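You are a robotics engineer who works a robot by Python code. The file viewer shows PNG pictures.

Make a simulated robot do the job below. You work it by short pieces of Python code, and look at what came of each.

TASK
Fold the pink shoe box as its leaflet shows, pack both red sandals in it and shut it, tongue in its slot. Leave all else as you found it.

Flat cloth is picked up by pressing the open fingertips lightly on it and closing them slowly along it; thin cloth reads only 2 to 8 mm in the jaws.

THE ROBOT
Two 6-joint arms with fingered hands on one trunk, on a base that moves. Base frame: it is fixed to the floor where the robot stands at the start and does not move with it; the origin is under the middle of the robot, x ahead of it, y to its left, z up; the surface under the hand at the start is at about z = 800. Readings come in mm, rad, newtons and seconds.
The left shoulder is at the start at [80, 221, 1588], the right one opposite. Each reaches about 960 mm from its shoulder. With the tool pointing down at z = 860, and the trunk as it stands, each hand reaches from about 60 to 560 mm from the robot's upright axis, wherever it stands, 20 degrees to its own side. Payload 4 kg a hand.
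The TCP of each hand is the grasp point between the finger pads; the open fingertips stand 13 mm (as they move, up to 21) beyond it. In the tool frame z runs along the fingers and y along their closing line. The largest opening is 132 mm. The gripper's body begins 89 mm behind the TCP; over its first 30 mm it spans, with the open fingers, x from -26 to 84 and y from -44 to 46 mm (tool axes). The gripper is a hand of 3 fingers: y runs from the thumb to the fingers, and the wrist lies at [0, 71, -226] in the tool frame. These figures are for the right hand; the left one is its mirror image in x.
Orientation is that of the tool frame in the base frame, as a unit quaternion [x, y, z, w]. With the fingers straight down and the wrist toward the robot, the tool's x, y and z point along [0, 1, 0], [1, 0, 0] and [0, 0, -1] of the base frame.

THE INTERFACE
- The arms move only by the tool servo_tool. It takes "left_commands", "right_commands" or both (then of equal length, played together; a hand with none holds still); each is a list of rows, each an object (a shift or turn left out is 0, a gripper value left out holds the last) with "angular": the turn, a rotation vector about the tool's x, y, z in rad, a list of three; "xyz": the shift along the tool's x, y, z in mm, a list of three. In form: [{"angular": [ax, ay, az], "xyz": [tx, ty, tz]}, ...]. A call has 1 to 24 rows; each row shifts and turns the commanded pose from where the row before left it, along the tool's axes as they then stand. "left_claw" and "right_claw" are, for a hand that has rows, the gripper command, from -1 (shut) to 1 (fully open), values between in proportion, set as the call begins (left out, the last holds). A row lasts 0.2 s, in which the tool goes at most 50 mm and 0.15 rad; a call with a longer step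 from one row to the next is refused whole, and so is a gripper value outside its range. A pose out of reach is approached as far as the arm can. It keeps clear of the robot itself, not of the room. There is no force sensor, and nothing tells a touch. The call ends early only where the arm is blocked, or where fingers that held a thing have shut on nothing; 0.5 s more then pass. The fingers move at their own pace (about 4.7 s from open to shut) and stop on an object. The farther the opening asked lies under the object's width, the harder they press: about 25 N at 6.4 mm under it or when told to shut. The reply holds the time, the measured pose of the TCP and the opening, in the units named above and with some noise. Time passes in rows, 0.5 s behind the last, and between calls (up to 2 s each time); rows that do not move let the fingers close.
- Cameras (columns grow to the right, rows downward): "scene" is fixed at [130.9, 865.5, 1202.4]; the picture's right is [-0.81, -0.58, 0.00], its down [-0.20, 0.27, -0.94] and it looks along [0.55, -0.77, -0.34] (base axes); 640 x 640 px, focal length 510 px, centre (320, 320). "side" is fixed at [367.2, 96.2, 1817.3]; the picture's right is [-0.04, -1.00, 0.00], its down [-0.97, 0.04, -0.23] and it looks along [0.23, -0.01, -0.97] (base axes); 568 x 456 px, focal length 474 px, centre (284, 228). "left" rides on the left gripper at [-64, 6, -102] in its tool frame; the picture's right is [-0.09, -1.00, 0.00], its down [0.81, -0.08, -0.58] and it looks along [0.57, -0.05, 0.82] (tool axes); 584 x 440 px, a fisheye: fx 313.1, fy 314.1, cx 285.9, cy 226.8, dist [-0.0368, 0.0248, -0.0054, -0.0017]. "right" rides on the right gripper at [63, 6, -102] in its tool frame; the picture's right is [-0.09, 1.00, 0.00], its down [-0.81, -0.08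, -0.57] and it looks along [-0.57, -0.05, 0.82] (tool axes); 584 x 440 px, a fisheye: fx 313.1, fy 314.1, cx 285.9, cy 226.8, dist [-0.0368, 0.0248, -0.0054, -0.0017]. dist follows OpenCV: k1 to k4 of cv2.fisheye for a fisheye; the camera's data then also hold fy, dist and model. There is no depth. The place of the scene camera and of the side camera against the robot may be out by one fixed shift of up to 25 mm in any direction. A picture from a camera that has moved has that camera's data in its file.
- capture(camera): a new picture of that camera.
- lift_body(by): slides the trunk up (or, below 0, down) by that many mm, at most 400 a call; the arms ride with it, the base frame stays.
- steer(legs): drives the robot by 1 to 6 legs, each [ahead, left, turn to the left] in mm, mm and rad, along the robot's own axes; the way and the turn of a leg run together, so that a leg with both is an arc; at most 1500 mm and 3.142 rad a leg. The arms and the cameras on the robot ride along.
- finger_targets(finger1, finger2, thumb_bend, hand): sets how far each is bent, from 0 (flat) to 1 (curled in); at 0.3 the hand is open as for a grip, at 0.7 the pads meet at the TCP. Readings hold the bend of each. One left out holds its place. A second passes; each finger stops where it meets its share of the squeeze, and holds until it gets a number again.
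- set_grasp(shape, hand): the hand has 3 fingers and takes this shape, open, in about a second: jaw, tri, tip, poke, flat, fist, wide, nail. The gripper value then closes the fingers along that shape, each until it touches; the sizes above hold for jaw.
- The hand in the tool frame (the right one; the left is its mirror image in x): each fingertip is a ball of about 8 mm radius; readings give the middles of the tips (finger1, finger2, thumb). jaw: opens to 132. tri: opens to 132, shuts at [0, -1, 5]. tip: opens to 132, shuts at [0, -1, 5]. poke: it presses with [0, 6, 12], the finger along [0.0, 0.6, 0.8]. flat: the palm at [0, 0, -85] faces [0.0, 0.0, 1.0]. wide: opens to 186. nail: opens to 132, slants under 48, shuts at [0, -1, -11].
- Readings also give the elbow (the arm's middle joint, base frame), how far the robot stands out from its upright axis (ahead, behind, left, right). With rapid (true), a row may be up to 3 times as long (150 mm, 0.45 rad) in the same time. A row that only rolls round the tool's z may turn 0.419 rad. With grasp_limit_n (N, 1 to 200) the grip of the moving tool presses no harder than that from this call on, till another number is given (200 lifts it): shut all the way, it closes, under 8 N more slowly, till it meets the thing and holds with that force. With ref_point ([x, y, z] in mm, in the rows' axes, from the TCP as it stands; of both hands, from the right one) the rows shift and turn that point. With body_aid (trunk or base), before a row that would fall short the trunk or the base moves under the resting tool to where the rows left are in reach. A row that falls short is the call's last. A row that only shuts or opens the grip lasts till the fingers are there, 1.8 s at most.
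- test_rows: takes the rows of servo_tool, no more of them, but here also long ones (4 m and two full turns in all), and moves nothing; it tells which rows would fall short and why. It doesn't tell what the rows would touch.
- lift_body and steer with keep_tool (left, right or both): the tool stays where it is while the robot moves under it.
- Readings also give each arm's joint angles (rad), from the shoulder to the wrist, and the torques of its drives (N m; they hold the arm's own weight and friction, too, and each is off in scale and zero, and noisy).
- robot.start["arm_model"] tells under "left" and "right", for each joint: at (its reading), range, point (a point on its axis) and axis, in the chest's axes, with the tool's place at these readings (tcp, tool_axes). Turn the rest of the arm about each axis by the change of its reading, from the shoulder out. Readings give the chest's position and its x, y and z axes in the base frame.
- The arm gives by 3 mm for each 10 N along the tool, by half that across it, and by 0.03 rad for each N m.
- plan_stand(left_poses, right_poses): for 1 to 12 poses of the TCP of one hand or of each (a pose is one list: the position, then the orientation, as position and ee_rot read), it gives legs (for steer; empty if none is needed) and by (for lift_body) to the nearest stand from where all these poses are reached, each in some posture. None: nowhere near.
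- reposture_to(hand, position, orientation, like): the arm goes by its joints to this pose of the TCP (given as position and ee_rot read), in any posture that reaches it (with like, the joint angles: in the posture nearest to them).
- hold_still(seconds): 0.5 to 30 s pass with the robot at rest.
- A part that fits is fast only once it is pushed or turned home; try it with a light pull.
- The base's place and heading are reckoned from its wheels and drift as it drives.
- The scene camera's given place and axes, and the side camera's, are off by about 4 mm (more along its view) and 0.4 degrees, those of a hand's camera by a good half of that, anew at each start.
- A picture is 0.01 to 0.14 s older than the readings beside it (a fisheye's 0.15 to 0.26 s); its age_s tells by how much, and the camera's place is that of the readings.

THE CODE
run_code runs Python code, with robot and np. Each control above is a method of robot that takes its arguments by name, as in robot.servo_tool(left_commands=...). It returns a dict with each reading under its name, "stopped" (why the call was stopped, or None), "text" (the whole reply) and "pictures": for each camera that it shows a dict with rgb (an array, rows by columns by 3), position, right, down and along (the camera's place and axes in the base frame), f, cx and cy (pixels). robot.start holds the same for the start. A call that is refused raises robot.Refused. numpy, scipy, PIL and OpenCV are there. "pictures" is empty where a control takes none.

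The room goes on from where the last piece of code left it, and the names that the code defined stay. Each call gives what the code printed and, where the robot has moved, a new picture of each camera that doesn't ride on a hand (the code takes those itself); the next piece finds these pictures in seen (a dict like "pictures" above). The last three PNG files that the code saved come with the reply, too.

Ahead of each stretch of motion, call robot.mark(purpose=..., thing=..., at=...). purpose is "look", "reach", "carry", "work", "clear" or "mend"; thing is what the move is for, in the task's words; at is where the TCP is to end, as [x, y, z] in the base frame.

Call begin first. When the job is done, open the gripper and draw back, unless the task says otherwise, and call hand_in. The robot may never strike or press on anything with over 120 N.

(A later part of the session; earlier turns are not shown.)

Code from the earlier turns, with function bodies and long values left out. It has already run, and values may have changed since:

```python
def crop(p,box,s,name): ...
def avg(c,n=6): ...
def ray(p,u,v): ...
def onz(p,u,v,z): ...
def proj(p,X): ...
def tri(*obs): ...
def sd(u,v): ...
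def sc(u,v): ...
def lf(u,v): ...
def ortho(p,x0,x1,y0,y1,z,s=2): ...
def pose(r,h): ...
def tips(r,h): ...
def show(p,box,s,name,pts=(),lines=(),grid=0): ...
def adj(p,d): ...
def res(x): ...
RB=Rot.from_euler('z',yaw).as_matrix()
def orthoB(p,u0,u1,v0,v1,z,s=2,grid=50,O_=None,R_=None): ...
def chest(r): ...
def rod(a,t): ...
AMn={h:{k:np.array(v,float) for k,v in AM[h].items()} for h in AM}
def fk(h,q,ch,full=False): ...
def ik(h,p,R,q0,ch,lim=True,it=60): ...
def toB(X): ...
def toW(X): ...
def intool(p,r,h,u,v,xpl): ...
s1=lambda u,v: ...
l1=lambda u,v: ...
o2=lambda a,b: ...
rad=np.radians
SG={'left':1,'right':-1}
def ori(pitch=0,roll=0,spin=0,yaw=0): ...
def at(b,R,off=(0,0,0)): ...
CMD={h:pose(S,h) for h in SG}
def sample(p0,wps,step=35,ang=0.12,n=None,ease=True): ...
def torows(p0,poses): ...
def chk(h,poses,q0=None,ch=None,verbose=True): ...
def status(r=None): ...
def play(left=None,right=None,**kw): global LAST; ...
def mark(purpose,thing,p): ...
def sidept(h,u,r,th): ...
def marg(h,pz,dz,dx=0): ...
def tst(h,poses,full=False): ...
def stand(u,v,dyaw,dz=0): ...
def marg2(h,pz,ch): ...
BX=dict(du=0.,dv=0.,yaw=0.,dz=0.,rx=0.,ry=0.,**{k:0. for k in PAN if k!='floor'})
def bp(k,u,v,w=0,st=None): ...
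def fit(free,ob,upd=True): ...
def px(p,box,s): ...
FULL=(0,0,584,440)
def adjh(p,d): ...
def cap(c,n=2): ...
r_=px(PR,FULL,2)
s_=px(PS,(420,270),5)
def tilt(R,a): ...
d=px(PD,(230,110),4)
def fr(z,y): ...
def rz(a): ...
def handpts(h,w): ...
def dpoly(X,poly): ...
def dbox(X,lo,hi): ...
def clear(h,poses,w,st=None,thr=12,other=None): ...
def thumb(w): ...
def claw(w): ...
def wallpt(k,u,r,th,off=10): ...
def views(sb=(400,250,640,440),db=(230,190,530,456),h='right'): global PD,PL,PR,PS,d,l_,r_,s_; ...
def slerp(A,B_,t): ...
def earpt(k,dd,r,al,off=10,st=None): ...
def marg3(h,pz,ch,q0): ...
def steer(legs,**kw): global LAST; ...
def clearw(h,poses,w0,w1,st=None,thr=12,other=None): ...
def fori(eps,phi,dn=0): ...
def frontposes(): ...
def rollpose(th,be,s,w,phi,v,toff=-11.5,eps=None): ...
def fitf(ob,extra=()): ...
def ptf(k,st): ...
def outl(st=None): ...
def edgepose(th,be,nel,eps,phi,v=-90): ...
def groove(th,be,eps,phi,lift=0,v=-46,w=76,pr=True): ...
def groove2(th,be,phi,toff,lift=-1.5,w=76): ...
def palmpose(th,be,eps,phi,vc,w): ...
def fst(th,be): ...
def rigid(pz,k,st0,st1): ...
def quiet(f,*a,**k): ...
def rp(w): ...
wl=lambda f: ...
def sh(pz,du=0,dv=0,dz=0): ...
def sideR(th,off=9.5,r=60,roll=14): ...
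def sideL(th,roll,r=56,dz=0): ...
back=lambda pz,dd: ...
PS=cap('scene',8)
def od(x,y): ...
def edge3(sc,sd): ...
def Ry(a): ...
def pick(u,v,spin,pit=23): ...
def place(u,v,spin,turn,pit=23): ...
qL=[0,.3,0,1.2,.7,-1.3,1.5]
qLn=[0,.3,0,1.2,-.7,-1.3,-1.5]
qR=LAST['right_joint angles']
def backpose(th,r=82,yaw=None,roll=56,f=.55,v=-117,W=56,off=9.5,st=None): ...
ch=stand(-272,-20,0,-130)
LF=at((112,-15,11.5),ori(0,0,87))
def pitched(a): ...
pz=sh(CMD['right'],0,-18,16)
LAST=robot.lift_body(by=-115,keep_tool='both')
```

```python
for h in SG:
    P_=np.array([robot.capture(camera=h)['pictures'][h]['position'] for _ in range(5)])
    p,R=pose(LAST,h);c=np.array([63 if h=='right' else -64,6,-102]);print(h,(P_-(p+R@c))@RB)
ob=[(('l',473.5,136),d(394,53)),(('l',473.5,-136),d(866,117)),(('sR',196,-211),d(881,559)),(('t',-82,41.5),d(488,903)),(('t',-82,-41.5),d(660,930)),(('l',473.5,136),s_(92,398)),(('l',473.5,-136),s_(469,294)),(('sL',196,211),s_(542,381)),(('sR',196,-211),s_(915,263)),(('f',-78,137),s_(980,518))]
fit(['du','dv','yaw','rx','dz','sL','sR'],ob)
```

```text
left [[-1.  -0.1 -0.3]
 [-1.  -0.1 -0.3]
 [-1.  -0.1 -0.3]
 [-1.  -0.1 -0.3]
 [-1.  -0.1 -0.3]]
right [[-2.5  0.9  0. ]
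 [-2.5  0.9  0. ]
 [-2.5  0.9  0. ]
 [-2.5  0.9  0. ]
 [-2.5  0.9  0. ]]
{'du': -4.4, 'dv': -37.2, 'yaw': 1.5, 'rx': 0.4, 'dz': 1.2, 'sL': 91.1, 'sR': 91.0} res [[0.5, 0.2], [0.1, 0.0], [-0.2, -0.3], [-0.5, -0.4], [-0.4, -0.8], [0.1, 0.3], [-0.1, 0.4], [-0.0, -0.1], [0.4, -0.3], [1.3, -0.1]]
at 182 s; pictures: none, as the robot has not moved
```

```python
BX.update(dz=-2,rx=0.4,sL=90.5,sR=90.5,dv=-36.8)
CMD['right']=sh(CMD['right'],0.5,-2.5,0.8)
def pitched(a): return dict(BX,ry=-a,dz=BX['dz']+5*np.sin(rad(a)))
def backpose(th,r=84,yaw=12,roll=None,f=.68,v=-119,W=56,off=12,st=None):
    st=st or dict(BX,b=th,rx=0);roll=np.interp(th,[10,90],[57,52]) if roll is None else roll
    R=rz(-yaw+BX['yaw'])@Ry(th*f+4)@ori(0,roll,-90)
    return at(bp('b',198+r,v,-off,st),R,(-12,W/2+8,5))
ch=chest(LAST);qR=LAST['right_joint angles']
for th in(18,45,75,90):
    pz=backpose(th);print(th,marg3('right',pz,ch,qR),end=' ');clear('right',[pz],56,dict(BX,b=th,rx=0),thr=14,other=([LF],132))
st=pitched(8.5);GL=(CMD['left'],dict(BX))
pl=sample(CMD['left'],[rigid(GL[0],'floor',GL[1],pitched(a)) for a in(4,8.5)],n=6)
rin=backpose(8.5,st=st,off=20);rout=backpose(8.5,st=st,off=20,v=-156)
pr=sample(CMD['right'],[(sh(rout,0,-4,32)[0],slerp(CMD['right'][1],rout[1],.65)),rout],ang=.12)
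clear('right',pr+sample(rout,[rin]),56,st,thr=14)
ok=True
for h,ps in(('left',pl),('right',pr+sample(rout,[rin]+[backpose(t) for t in(18,45,75,90)]))):
    t_=tst(h,ps);print(t_);ok&='every row' in t_
assert ok
mark('reach','back wall of the pink shoe box',rout)
play(left=pl,right=pr);BX.update(st)
status();views(h='right',sb=(270,230,570,420),db=(230,100,530,366))
```

```text
18  0.27  0.20 -1.72  0.98/658  right {'table': (5.8, 0, 'f22'), 'b': (-1.1, 0, 'f21'), 'l': (-1.9, 0, 'f22')}
45  0.29  0.02 -1.73  0.80/602  right {'b': (-1.9, 0, 'f21'), 'l': (-3.8, 0, 'f22')}
75  0.32 -0.16 -1.75  0.48/556  right {'b': (-0.5, 0, 'f22'), 'l': (-5.1, 0, 'f22'), 'other': (60.6, 0, 'th1')}
90  0.35 -0.25 -1.76  0.26/544  right {'sR': (3.4, 0, 'f21'), 'b': (0.7, 0, 'f22'), 'l': (-5.3, 0, 'f21'), 'other': (43.8, 0, 'th1')}
right {'table': (12.8, 7, 'f22'), 'b': (6.6, 10, 'f21'), 'l': (6.4, 10, 'f21')}
every row is in reach
every row is in reach
t 184.2 stopped None chest [133.4, 0.0, 1414.9]
left B [ 82.8 101.3  75.2] err [1.6 0.5 2.5] rot [ 0.  -0.2 -0.1] w 0.0 [0.71, 0.71, 0.71]
   tipsB [[95.0, 107.9, 72.1], [72.2, 107.4, 67.9], [83.7, 93.3, 71.2]] tool [[-11.6, 6.6, 5.0], [11.6, 6.1, 5.6], [-0.3, -8.0, 4.1]]
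   q [-0.134, -0.389, 0.0, 2.21, 0.668, -1.564, 1.728] tau [0.86, 1.36, -0.34, 6.16, 0.59, 0.4, -0.25]
right B [ 290.3 -172.3   55.3] err [-0.2 -1.2  0.1] rot [-0.1 -0.2 -0. ] w 55.2 [0.53, 0.53, 0.53]
   tipsB [[305.3, -189.9, 24.9], [281.1, -187.0, 21.4], [290.1, -148.5, 83.6]] tool [[12.4, 35.7, 5.8], [-12.2, 35.8, 4.1], [0.4, -36.8, 3.9]]
   q [0.353, 0.264, 0.0, 0.993, 1.628, -1.785, 1.1] tau [-1.02, 17.19, -0.55, 6.47, 1.38, -0.45, -0.09]
at 184 s; pictures: scene, side, a.png, b.png, c.png
```

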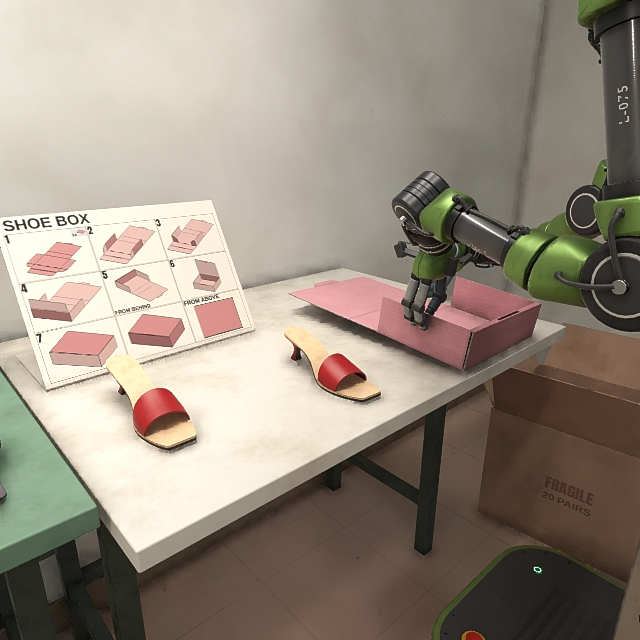

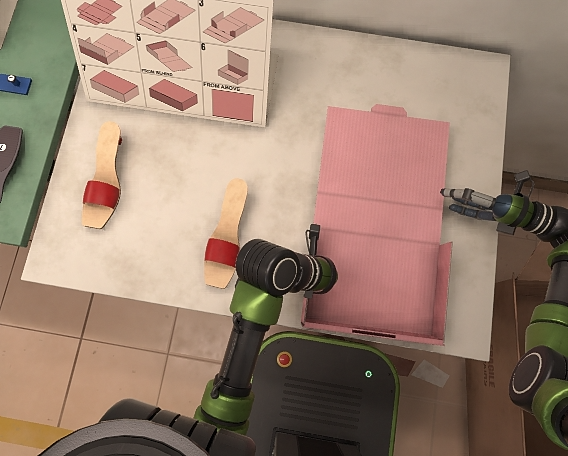

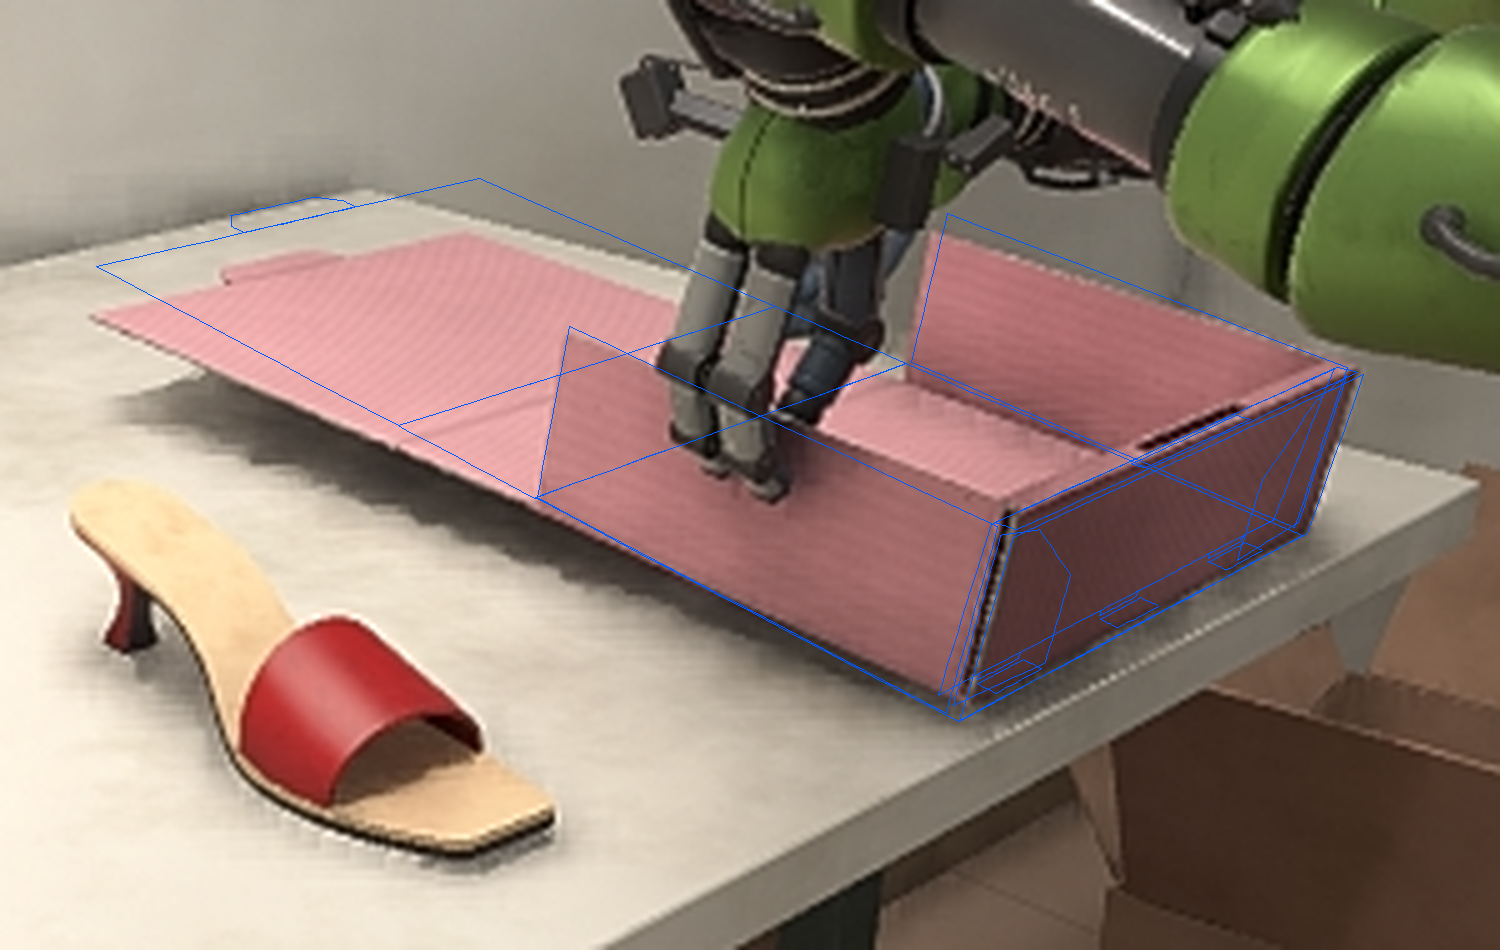

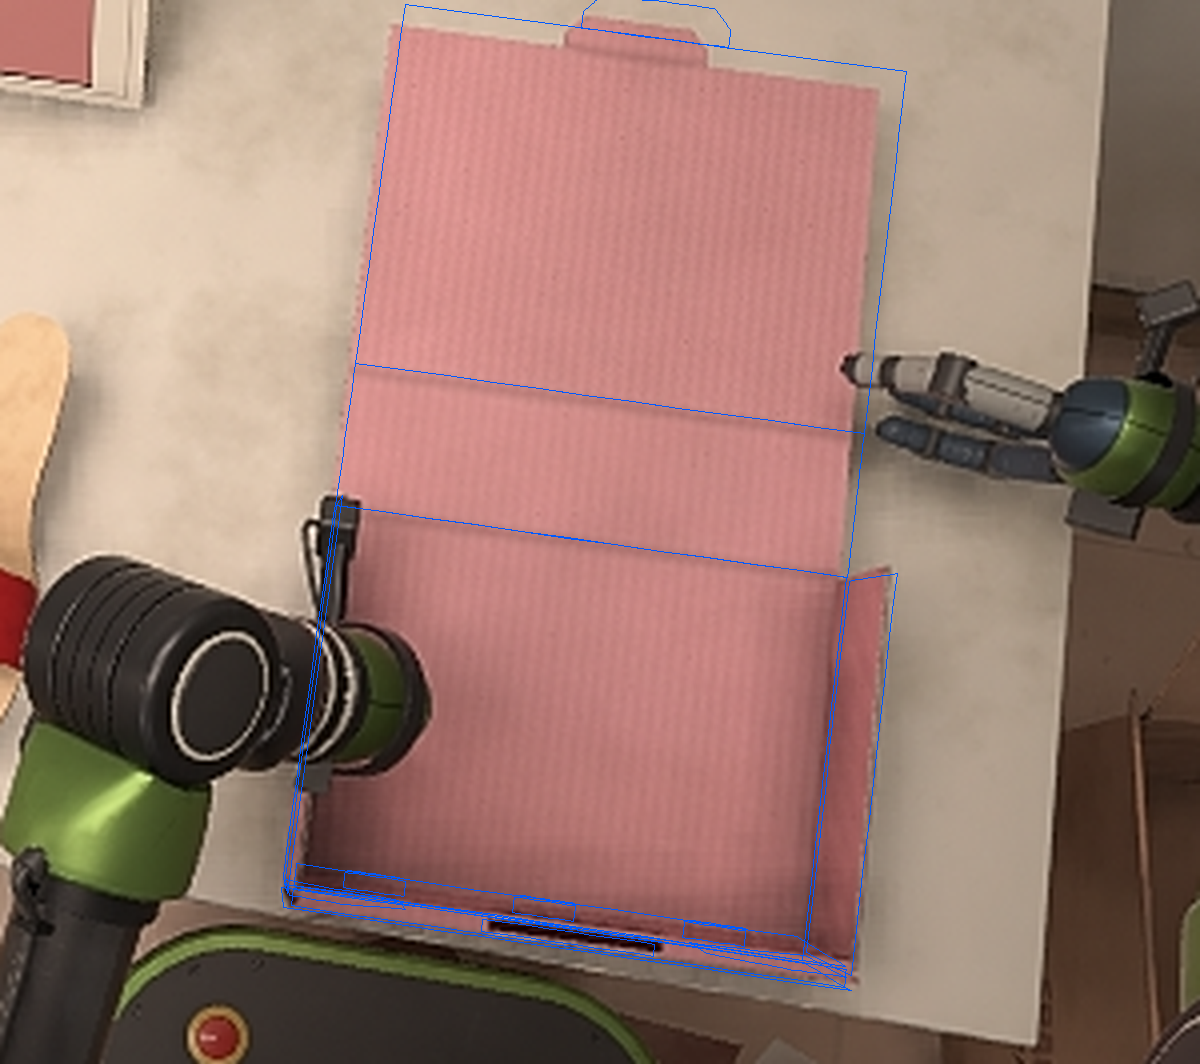

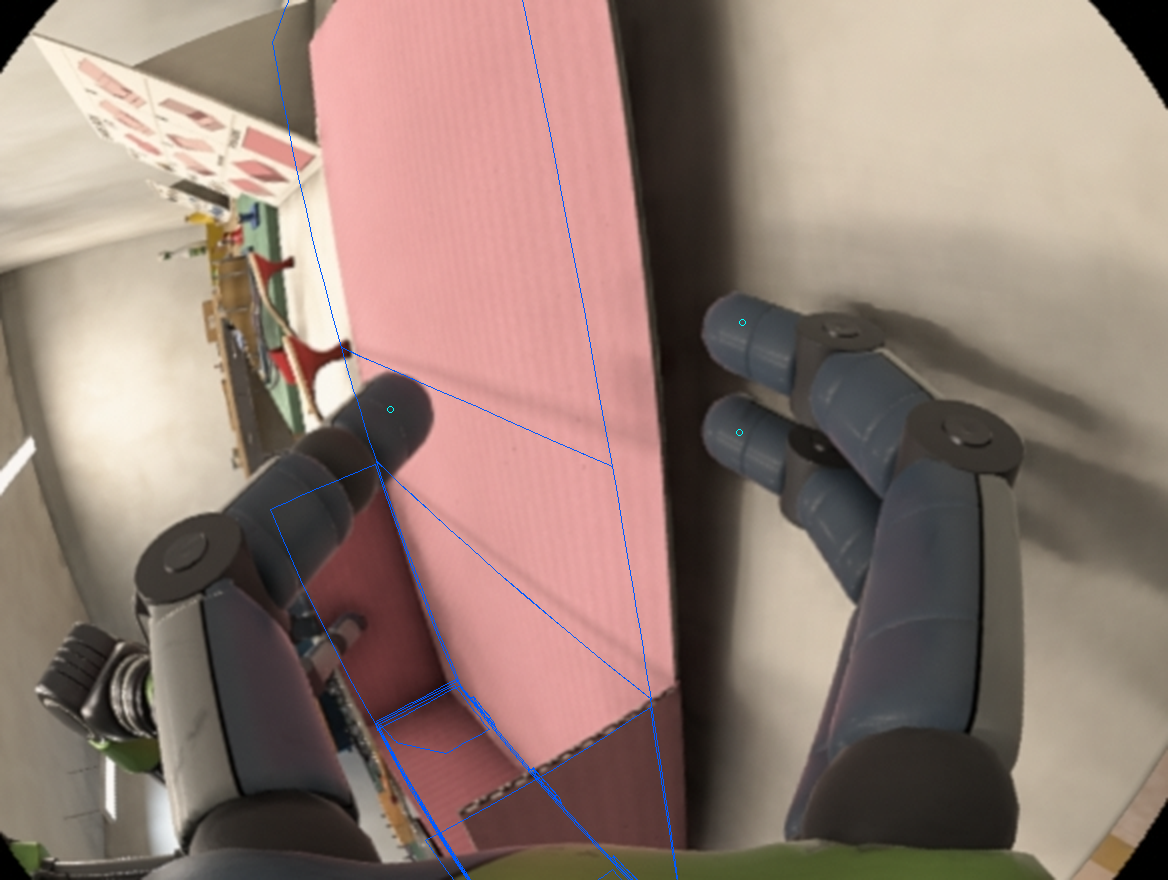

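```python
ob=[(('l',473.5,136),d(389,24)),(('l',473.5,-136),d(880,90)),(('sR',196,-211),d(891,568)),(('t',-82,41.5),d(489,924)),(('t',-82,-41.5),d(662,946)),(('l',473.5,136),s_(90,317)),(('l',473.5,-136),s_(466,232)),(('sL',196,211),s_(566,331)),(('sR',196,-211),s_(930,229)),(('f',-78,137),s_(1012,516)),(('b',198,-135.5),r_(676,678)),(('b',275,-136),r_(664,440))]
fit(['du','dv','yaw','rx','ry','dz','b'],ob)
print(bp('b',282,-136,-1.2),bp('b',306,-136,-1.2))
st=dict(BX,ry=BX['ry']-2.3)
pl=sample(CMD['left'],[rigid(GL[0],'floor',GL[1],pitched(11.5))],n=3)
ra=sh(rout,0,3,-5);rb=sh(rout,0,40,-5)
pr=sample(CMD['right'],[ra],n=3)+sample(ra,[rb],n=4)
clear('right',pr[2:],56,st,thr=14)
for h,ps in(('left',pl),('right',pr)):
    t_=tst(h,ps);print(t_)
```

```text
{'du': -5.8, 'dv': -37.4, 'yaw': 2.0, 'rx': 1.9, 'ry': -5.4, 'dz': 1.6, 'b': -1.2} res [[1.4, 0.1], [-0.1, 0.1], [0.2, -0.2], [0.1, -0.7], [-0.2, -0.4], [0.2, 0.1], [0.3, 0.6], [-0.1, 0.5], [1.2, 0.9], [1.1, -0.2], [0.1, -0.2], [-0.6, -0.1]]
[ 280.3 -163.2   22.1] [ 304.2 -162.3   23.9]
right {'table': (7.8, 4, 'f22'), 'b': (5.8, 4, 'f21'), 'l': (5.4, 4, 'f12')}
every row is in reach
every row is in reach
at 184 s; pictures: scene, side
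```

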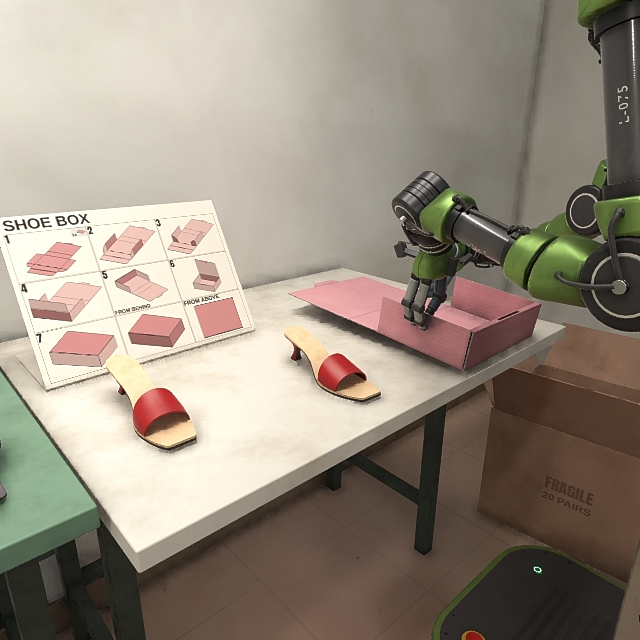

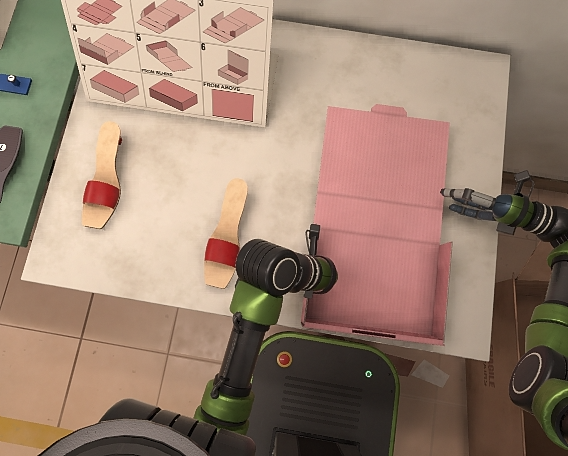

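```python
ra=sh(rout,0,3,-7);rb=sh(rout,0,42,-7)
pr=sample(CMD['right'],[ra],n=3)+sample(ra,[rb],n=4)
mark('reach','back wall of the pink shoe box',rb)
play(left=pl,right=pr);BX.update(st)
PR=cap('right');show(PR,FULL,2,'c.png',tips(LAST,'right'),outl());status()
```

```text
t 186.2 stopped None chest [132.8, 1.8, 1415.8]
left B [ 76.6 101.   84.6] err [2.6 1.7 0.1] rot [ 0.1 -0.2 -0.2] w 0.0 [0.71, 0.71, 0.71]
   tipsB [[88.9, 107.8, 82.3], [66.3, 107.2, 77.0], [77.8, 93.1, 80.4]] tool [[-11.6, 6.6, 5.0], [11.6, 6.1, 5.6], [-0.3, -8.0, 4.1]]
   q [-0.176, -0.436, 0.0, 2.271, 0.621, -1.513, 1.745] tau [0.29, 0.9, -0.24, 6.59, 0.54, 0.34, -0.2]
right B [ 292.3 -129.7   48.4] err [ 1.7 -0.6  0.2] rot [-0.2 -0.1  0.1] w 55.2 [0.53, 0.53, 0.53]
   tipsB [[307.3, -147.3, 18.0], [283.0, -144.4, 14.6], [292.0, -105.9, 76.7]] tool [[12.4, 35.7, 5.8], [-12.2, 35.8, 4.1], [0.4, -36.8, 3.9]]
   q [0.264, 0.234, 0.0, 1.012, 1.653, -1.702, 1.082] tau [-1.24, 16.81, -0.49, 6.48, 1.48, -0.47, -0.16]
at 186 s; pictures: scene, side, c.png
```

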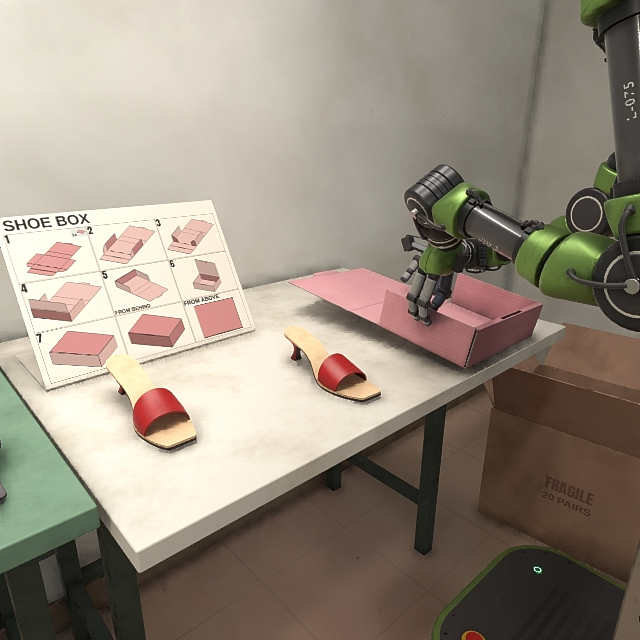

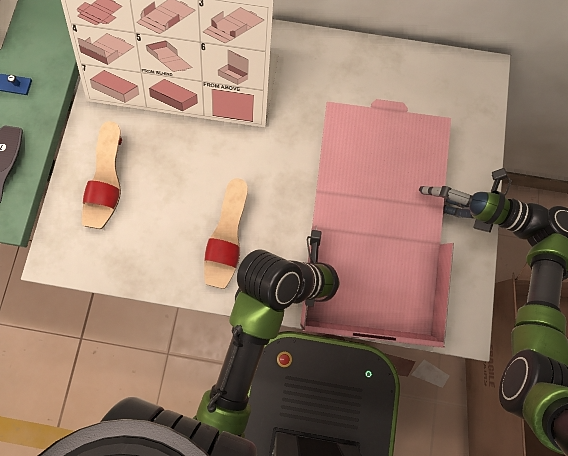

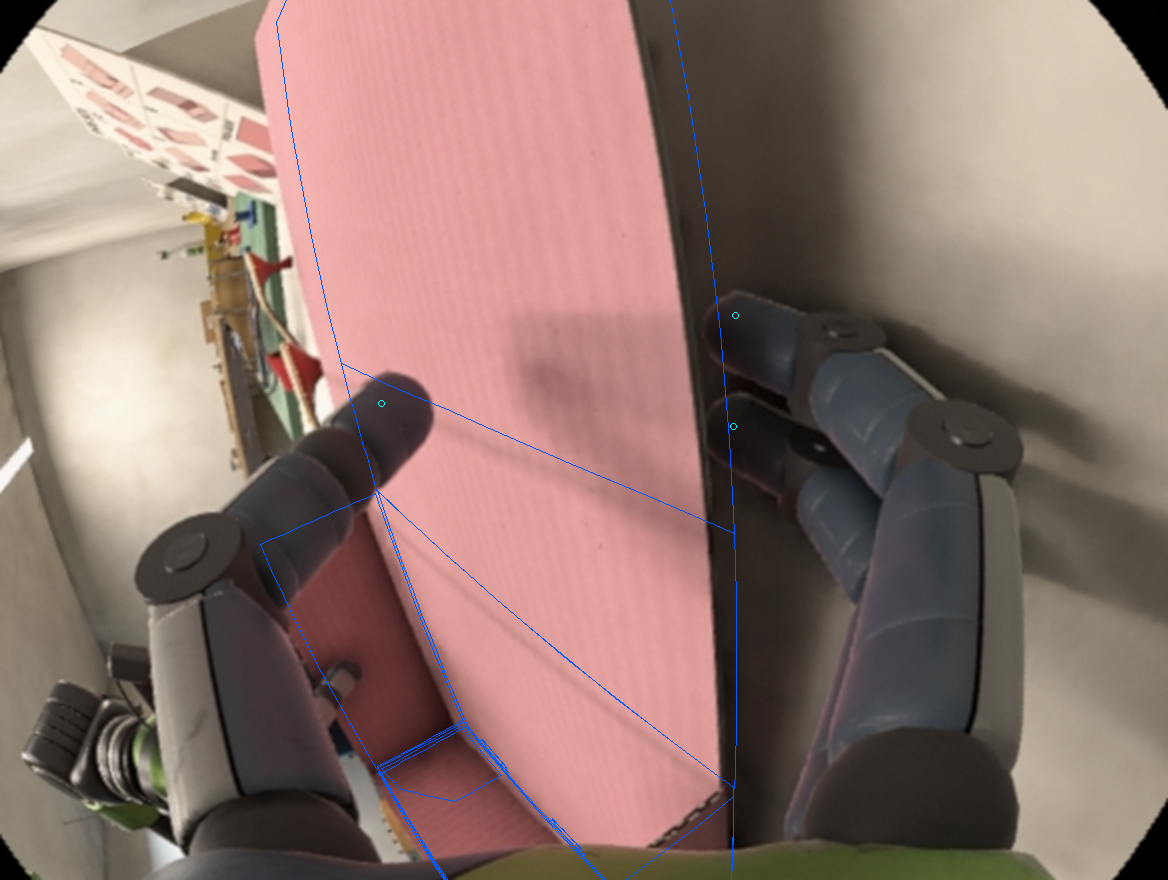

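```python
dn=sh(rigid(GL[0],'floor',GL[1],pitched(1)),0,1,-4)
p0=sample(CMD['left'],[dn],n=5)
BX.update(du=-4.5,dv=-37,yaw=1.8,rx=0,ry=0,dz=-2.8,b=14)
LF=at((108,-18,11.8),tilt(ori(0,0,85),-0.2))
p1=[dn]*2+sample(dn,[sh(dn,0,0,36),at((98,70,104),LF[1]),sh(LF,0,6,90),sh(LF,0,0,55),sh(LF,0,0,18),sh(LF,0,0,-7)],step=[14,16,26,16,12,5],n=22)
t_=tst('left',p0+p1);print(t_)
for i,pz in enumerate(p1):
    if 2<i<18 and i%2:clear('left',[pz],min(5.6*(i+1),132),thr=10,other=([CMD['right']],56))
assert 'every row' in t_
mark('carry','pink shoe box',dn)
play(left=p0,right=sample(CMD['right'],[sh(CMD['right'],0,2,-2)],n=2))
mark('reach','floor of the pink shoe box',p1[-1])
play(left=p1,left_claw=1)
status();views(h='right',sb=(270,230,570,420),db=(230,100,530,366))
```

```text
every row is in reach
left {}
left {}
left {}
left {}
left {}
left {}
left {}
left {}
t 194.7 stopped None chest [132.8, 1.4, 1415.8]
left B [109.4 -18.3  12.2] err [ 1.4 -0.3  7.4] rot [-0.2 -0.3  0.4] w 131.4 [0.29, 0.29, 0.3]
   tipsB [[127.6, 54.9, 7.5], [103.3, 57.7, 6.8], [103.8, -93.1, 7.4]] tool [[-12.1, 74.4, 4.8], [12.3, 75.2, 5.4], [-0.4, -75.1, 4.7]]
   q [-0.468, -0.129, 0.0, 1.815, 0.646, -1.415, 1.936] tau [0.49, 2.8, -0.11, 3.12, 0.11, 0.01, -0.21]
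right B [ 291.6 -127.7   44.5] err [ 1.  -0.6 -1.7] rot [ 0.1 -0.2  0.1] w 56.5 [0.53, 0.52, 0.53]
   tipsB [[305.3, -145.4, 13.8], [283.0, -142.7, 7.9], [291.3, -104.0, 72.9]] tool [[11.1, 36.0, 5.4], [-12.0, 38.3, 5.3], [0.4, -36.8, 3.9]]
   q [0.26, 0.239, 0.0, 0.993, 1.656, -1.702, 1.068] tau [-1.46, 19.57, -0.42, 7.22, 2.29, -0.8, -0.13]
at 195 s; pictures: scene, side, a.png, b.png, c.png
```

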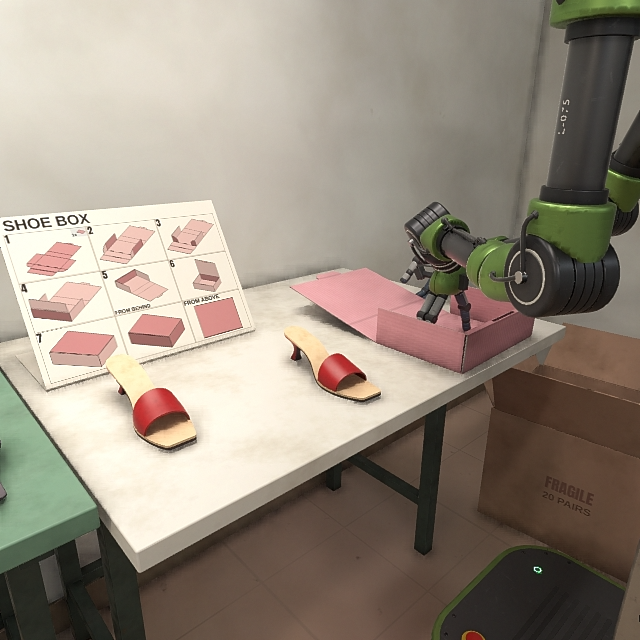

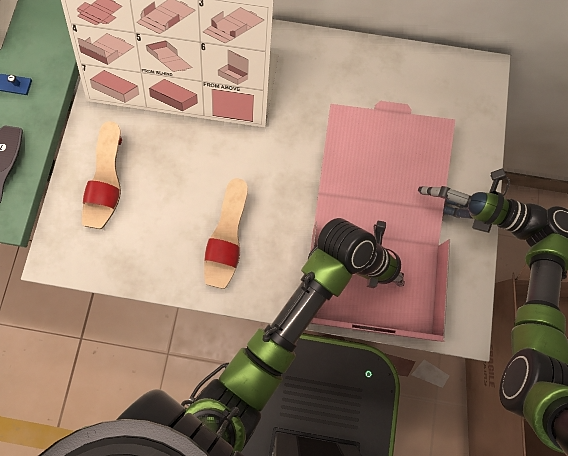

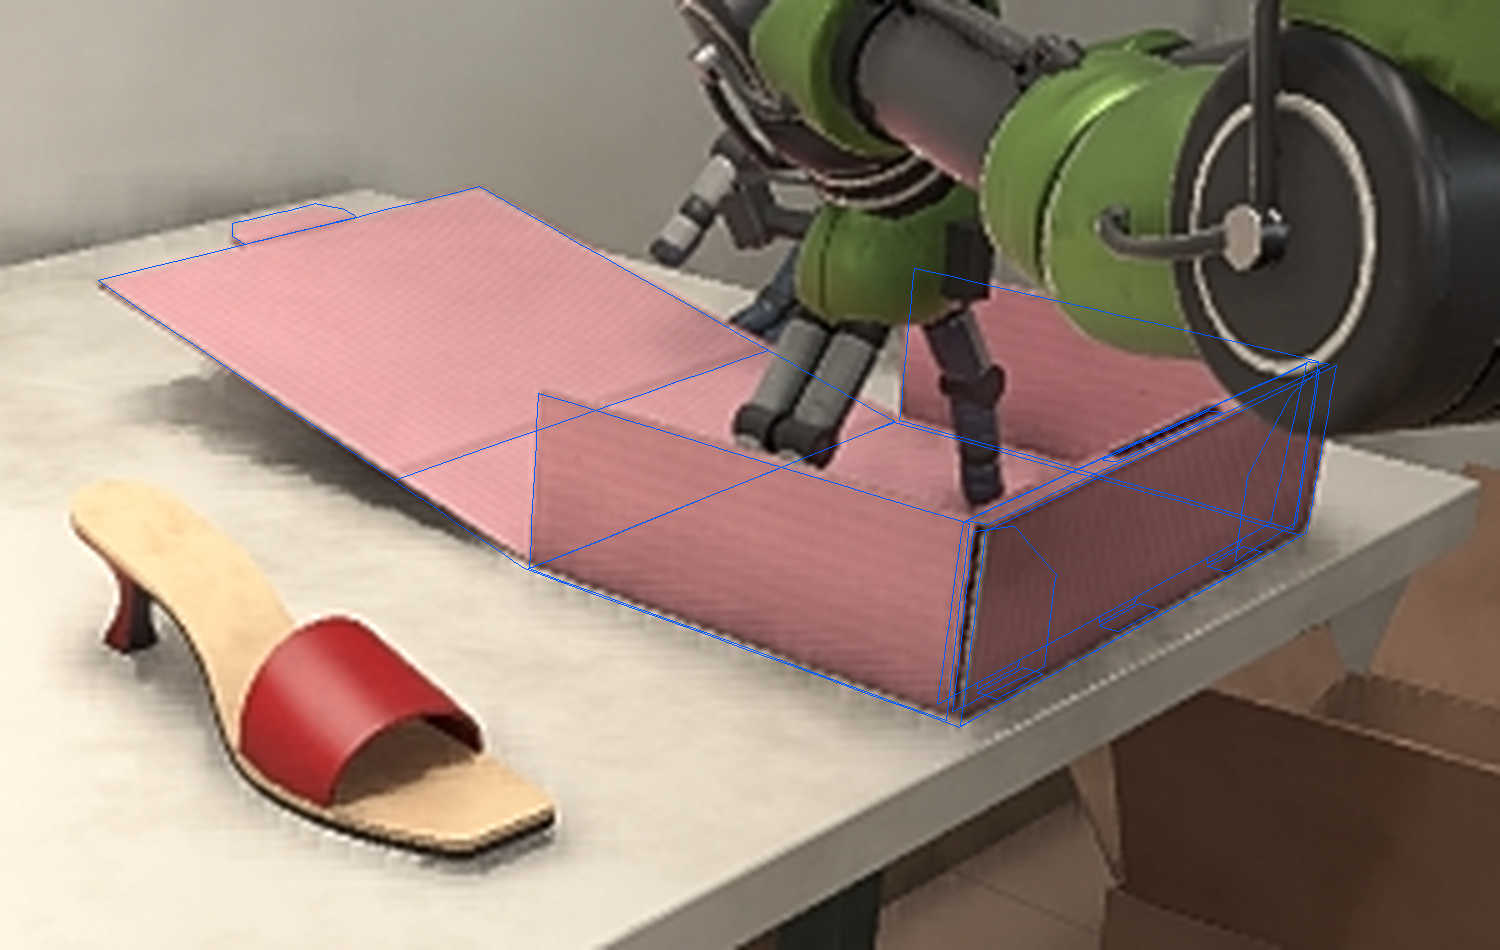

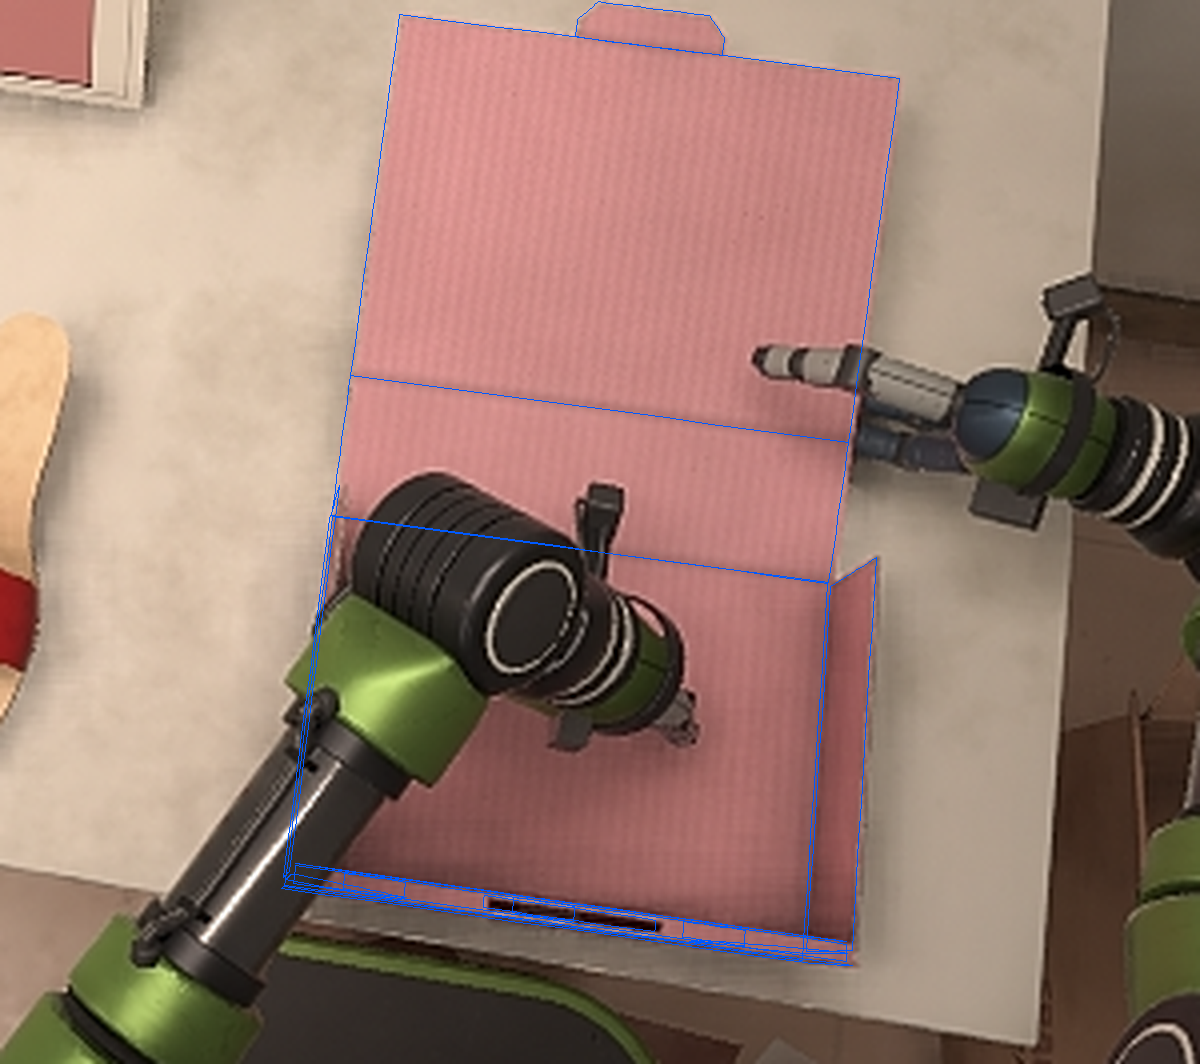

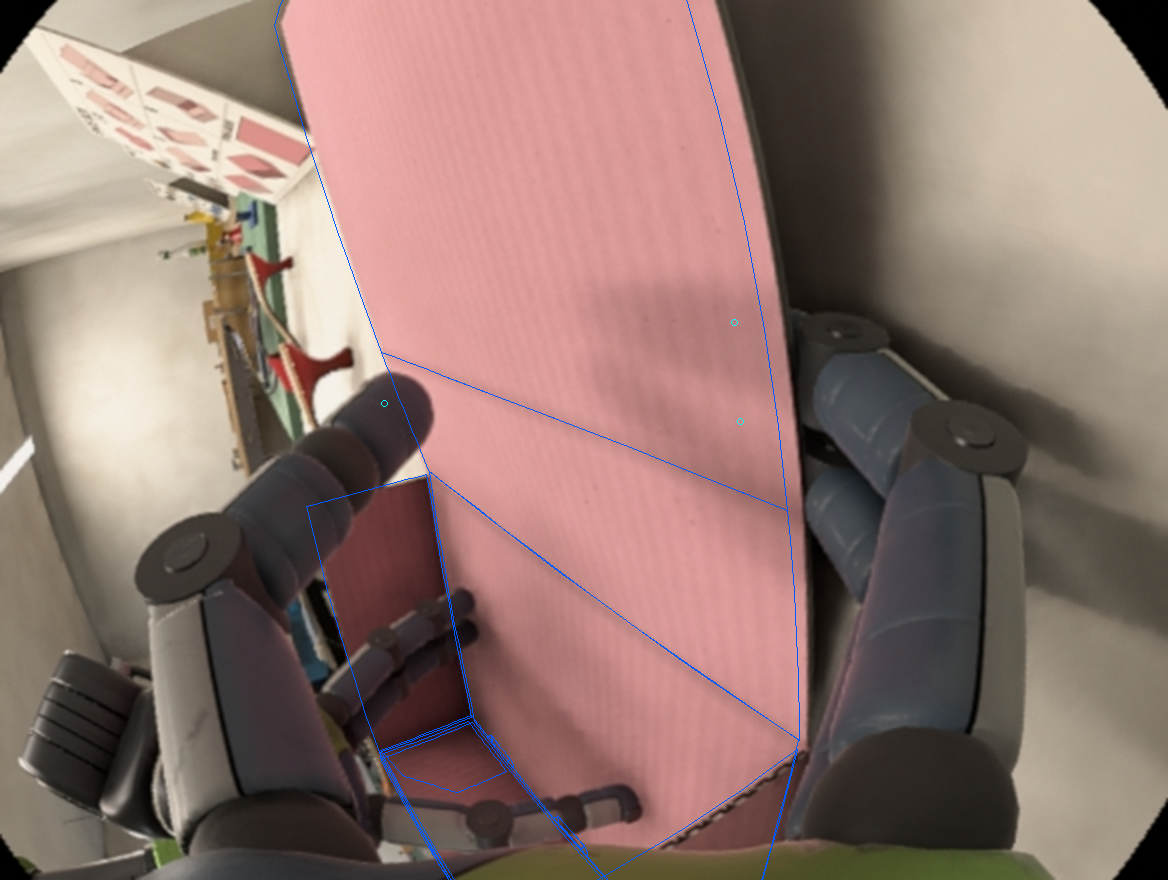

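```python
bk=lambda th:backpose(th,r=np.interp(th,[14,90],[86,92]),off=np.interp(th,[14,90],[12,15]),v=-116)
ths=[24,38,52,66,78,89]
pr=sample(CMD['right'],[bk(t) for t in ths],step=11,ang=.09)
cl=CMD['left'];piv=np.array([6,0,5.]);pl=sample(cl,[at(toB(cl[0]+cl[1]@piv),Ry(9)@cl[1],piv)],n=8)
ok=True
for h,ps in(('left',pl),('right',pr)):
    t_=tst(h,ps);print(len(ps),t_);ok&='every row' in t_
clear('left',[sh(pl[-1],0,0,7)],132,dict(BX,b=90),thr=30);clear('right',[pr[-1]],56,dict(BX,b=89),thr=14,other=([pl[-1]],132))
assert ok
mark('work','back wall and lid of the pink shoe box',pr[-1])
play(left=pl,right=pr);BX.update(b=89)
status();views(h='right',sb=(300,130,600,400),db=(230,100,530,366));show(PS,(300,130,600,400),4,'a.png',[],outl())
```

```text
8 every row is in reach
14 every row is in reach
left {'table': (-1.6, 0, 'th2'), 'floor': (-0.7, 0, 'th2'), 'l': (16.5, 0, 'cam')}
right {'sR': (11.9, 0, 'f21'), 'b': (8.8, 0, 'f21'), 'l': (-4.4, 0, 'f21'), 'other': (50.8, 0, 'th2')}
t 198.1 stopped None chest [132.1, 0.3, 1414.6]
left B [108.9 -18.3  12.4] err [ 1.8 -0.3  6.7] rot [-0.3 -0.4  0.1] w 131.2 [0.3, 0.29, 0.3]
   tipsB [[127.5, 54.2, 9.9], [104.9, 57.4, 8.2], [103.9, -93.1, 6.9]] tool [[-11.8, 73.7, 5.4], [11.0, 75.0, 3.4], [-0.4, -75.1, 4.7]]
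   q [-0.518, -0.215, 0.0, 1.888, 0.579, -1.269, 1.881] tau [0.38, 1.33, -0.25, 2.02, 0.02, 0.15, -0.16]
right B [ 196.1 -125.9  116.1] err [ 0.9 -1.7  0.5] rot [-0.2 -0.3  0.2] w 56.0 [0.53, 0.53, 0.53]
   tipsB [[225.9, -149.3, 112.7], [215.5, -148.0, 91.8], [177.0, -96.4, 127.7]] tool [[11.1, 36.0, 5.4], [-12.3, 35.8, 4.7], [0.4, -36.8, 3.9]]
   q [0.332, -0.239, 0.0, 1.665, 1.557, -1.754, 0.291] tau [-1.93, 5.18, -0.61, 6.83, 2.06, -1.35, -0.2]
at 198 s; pictures: scene, side, b.png, c.png, a.png
```

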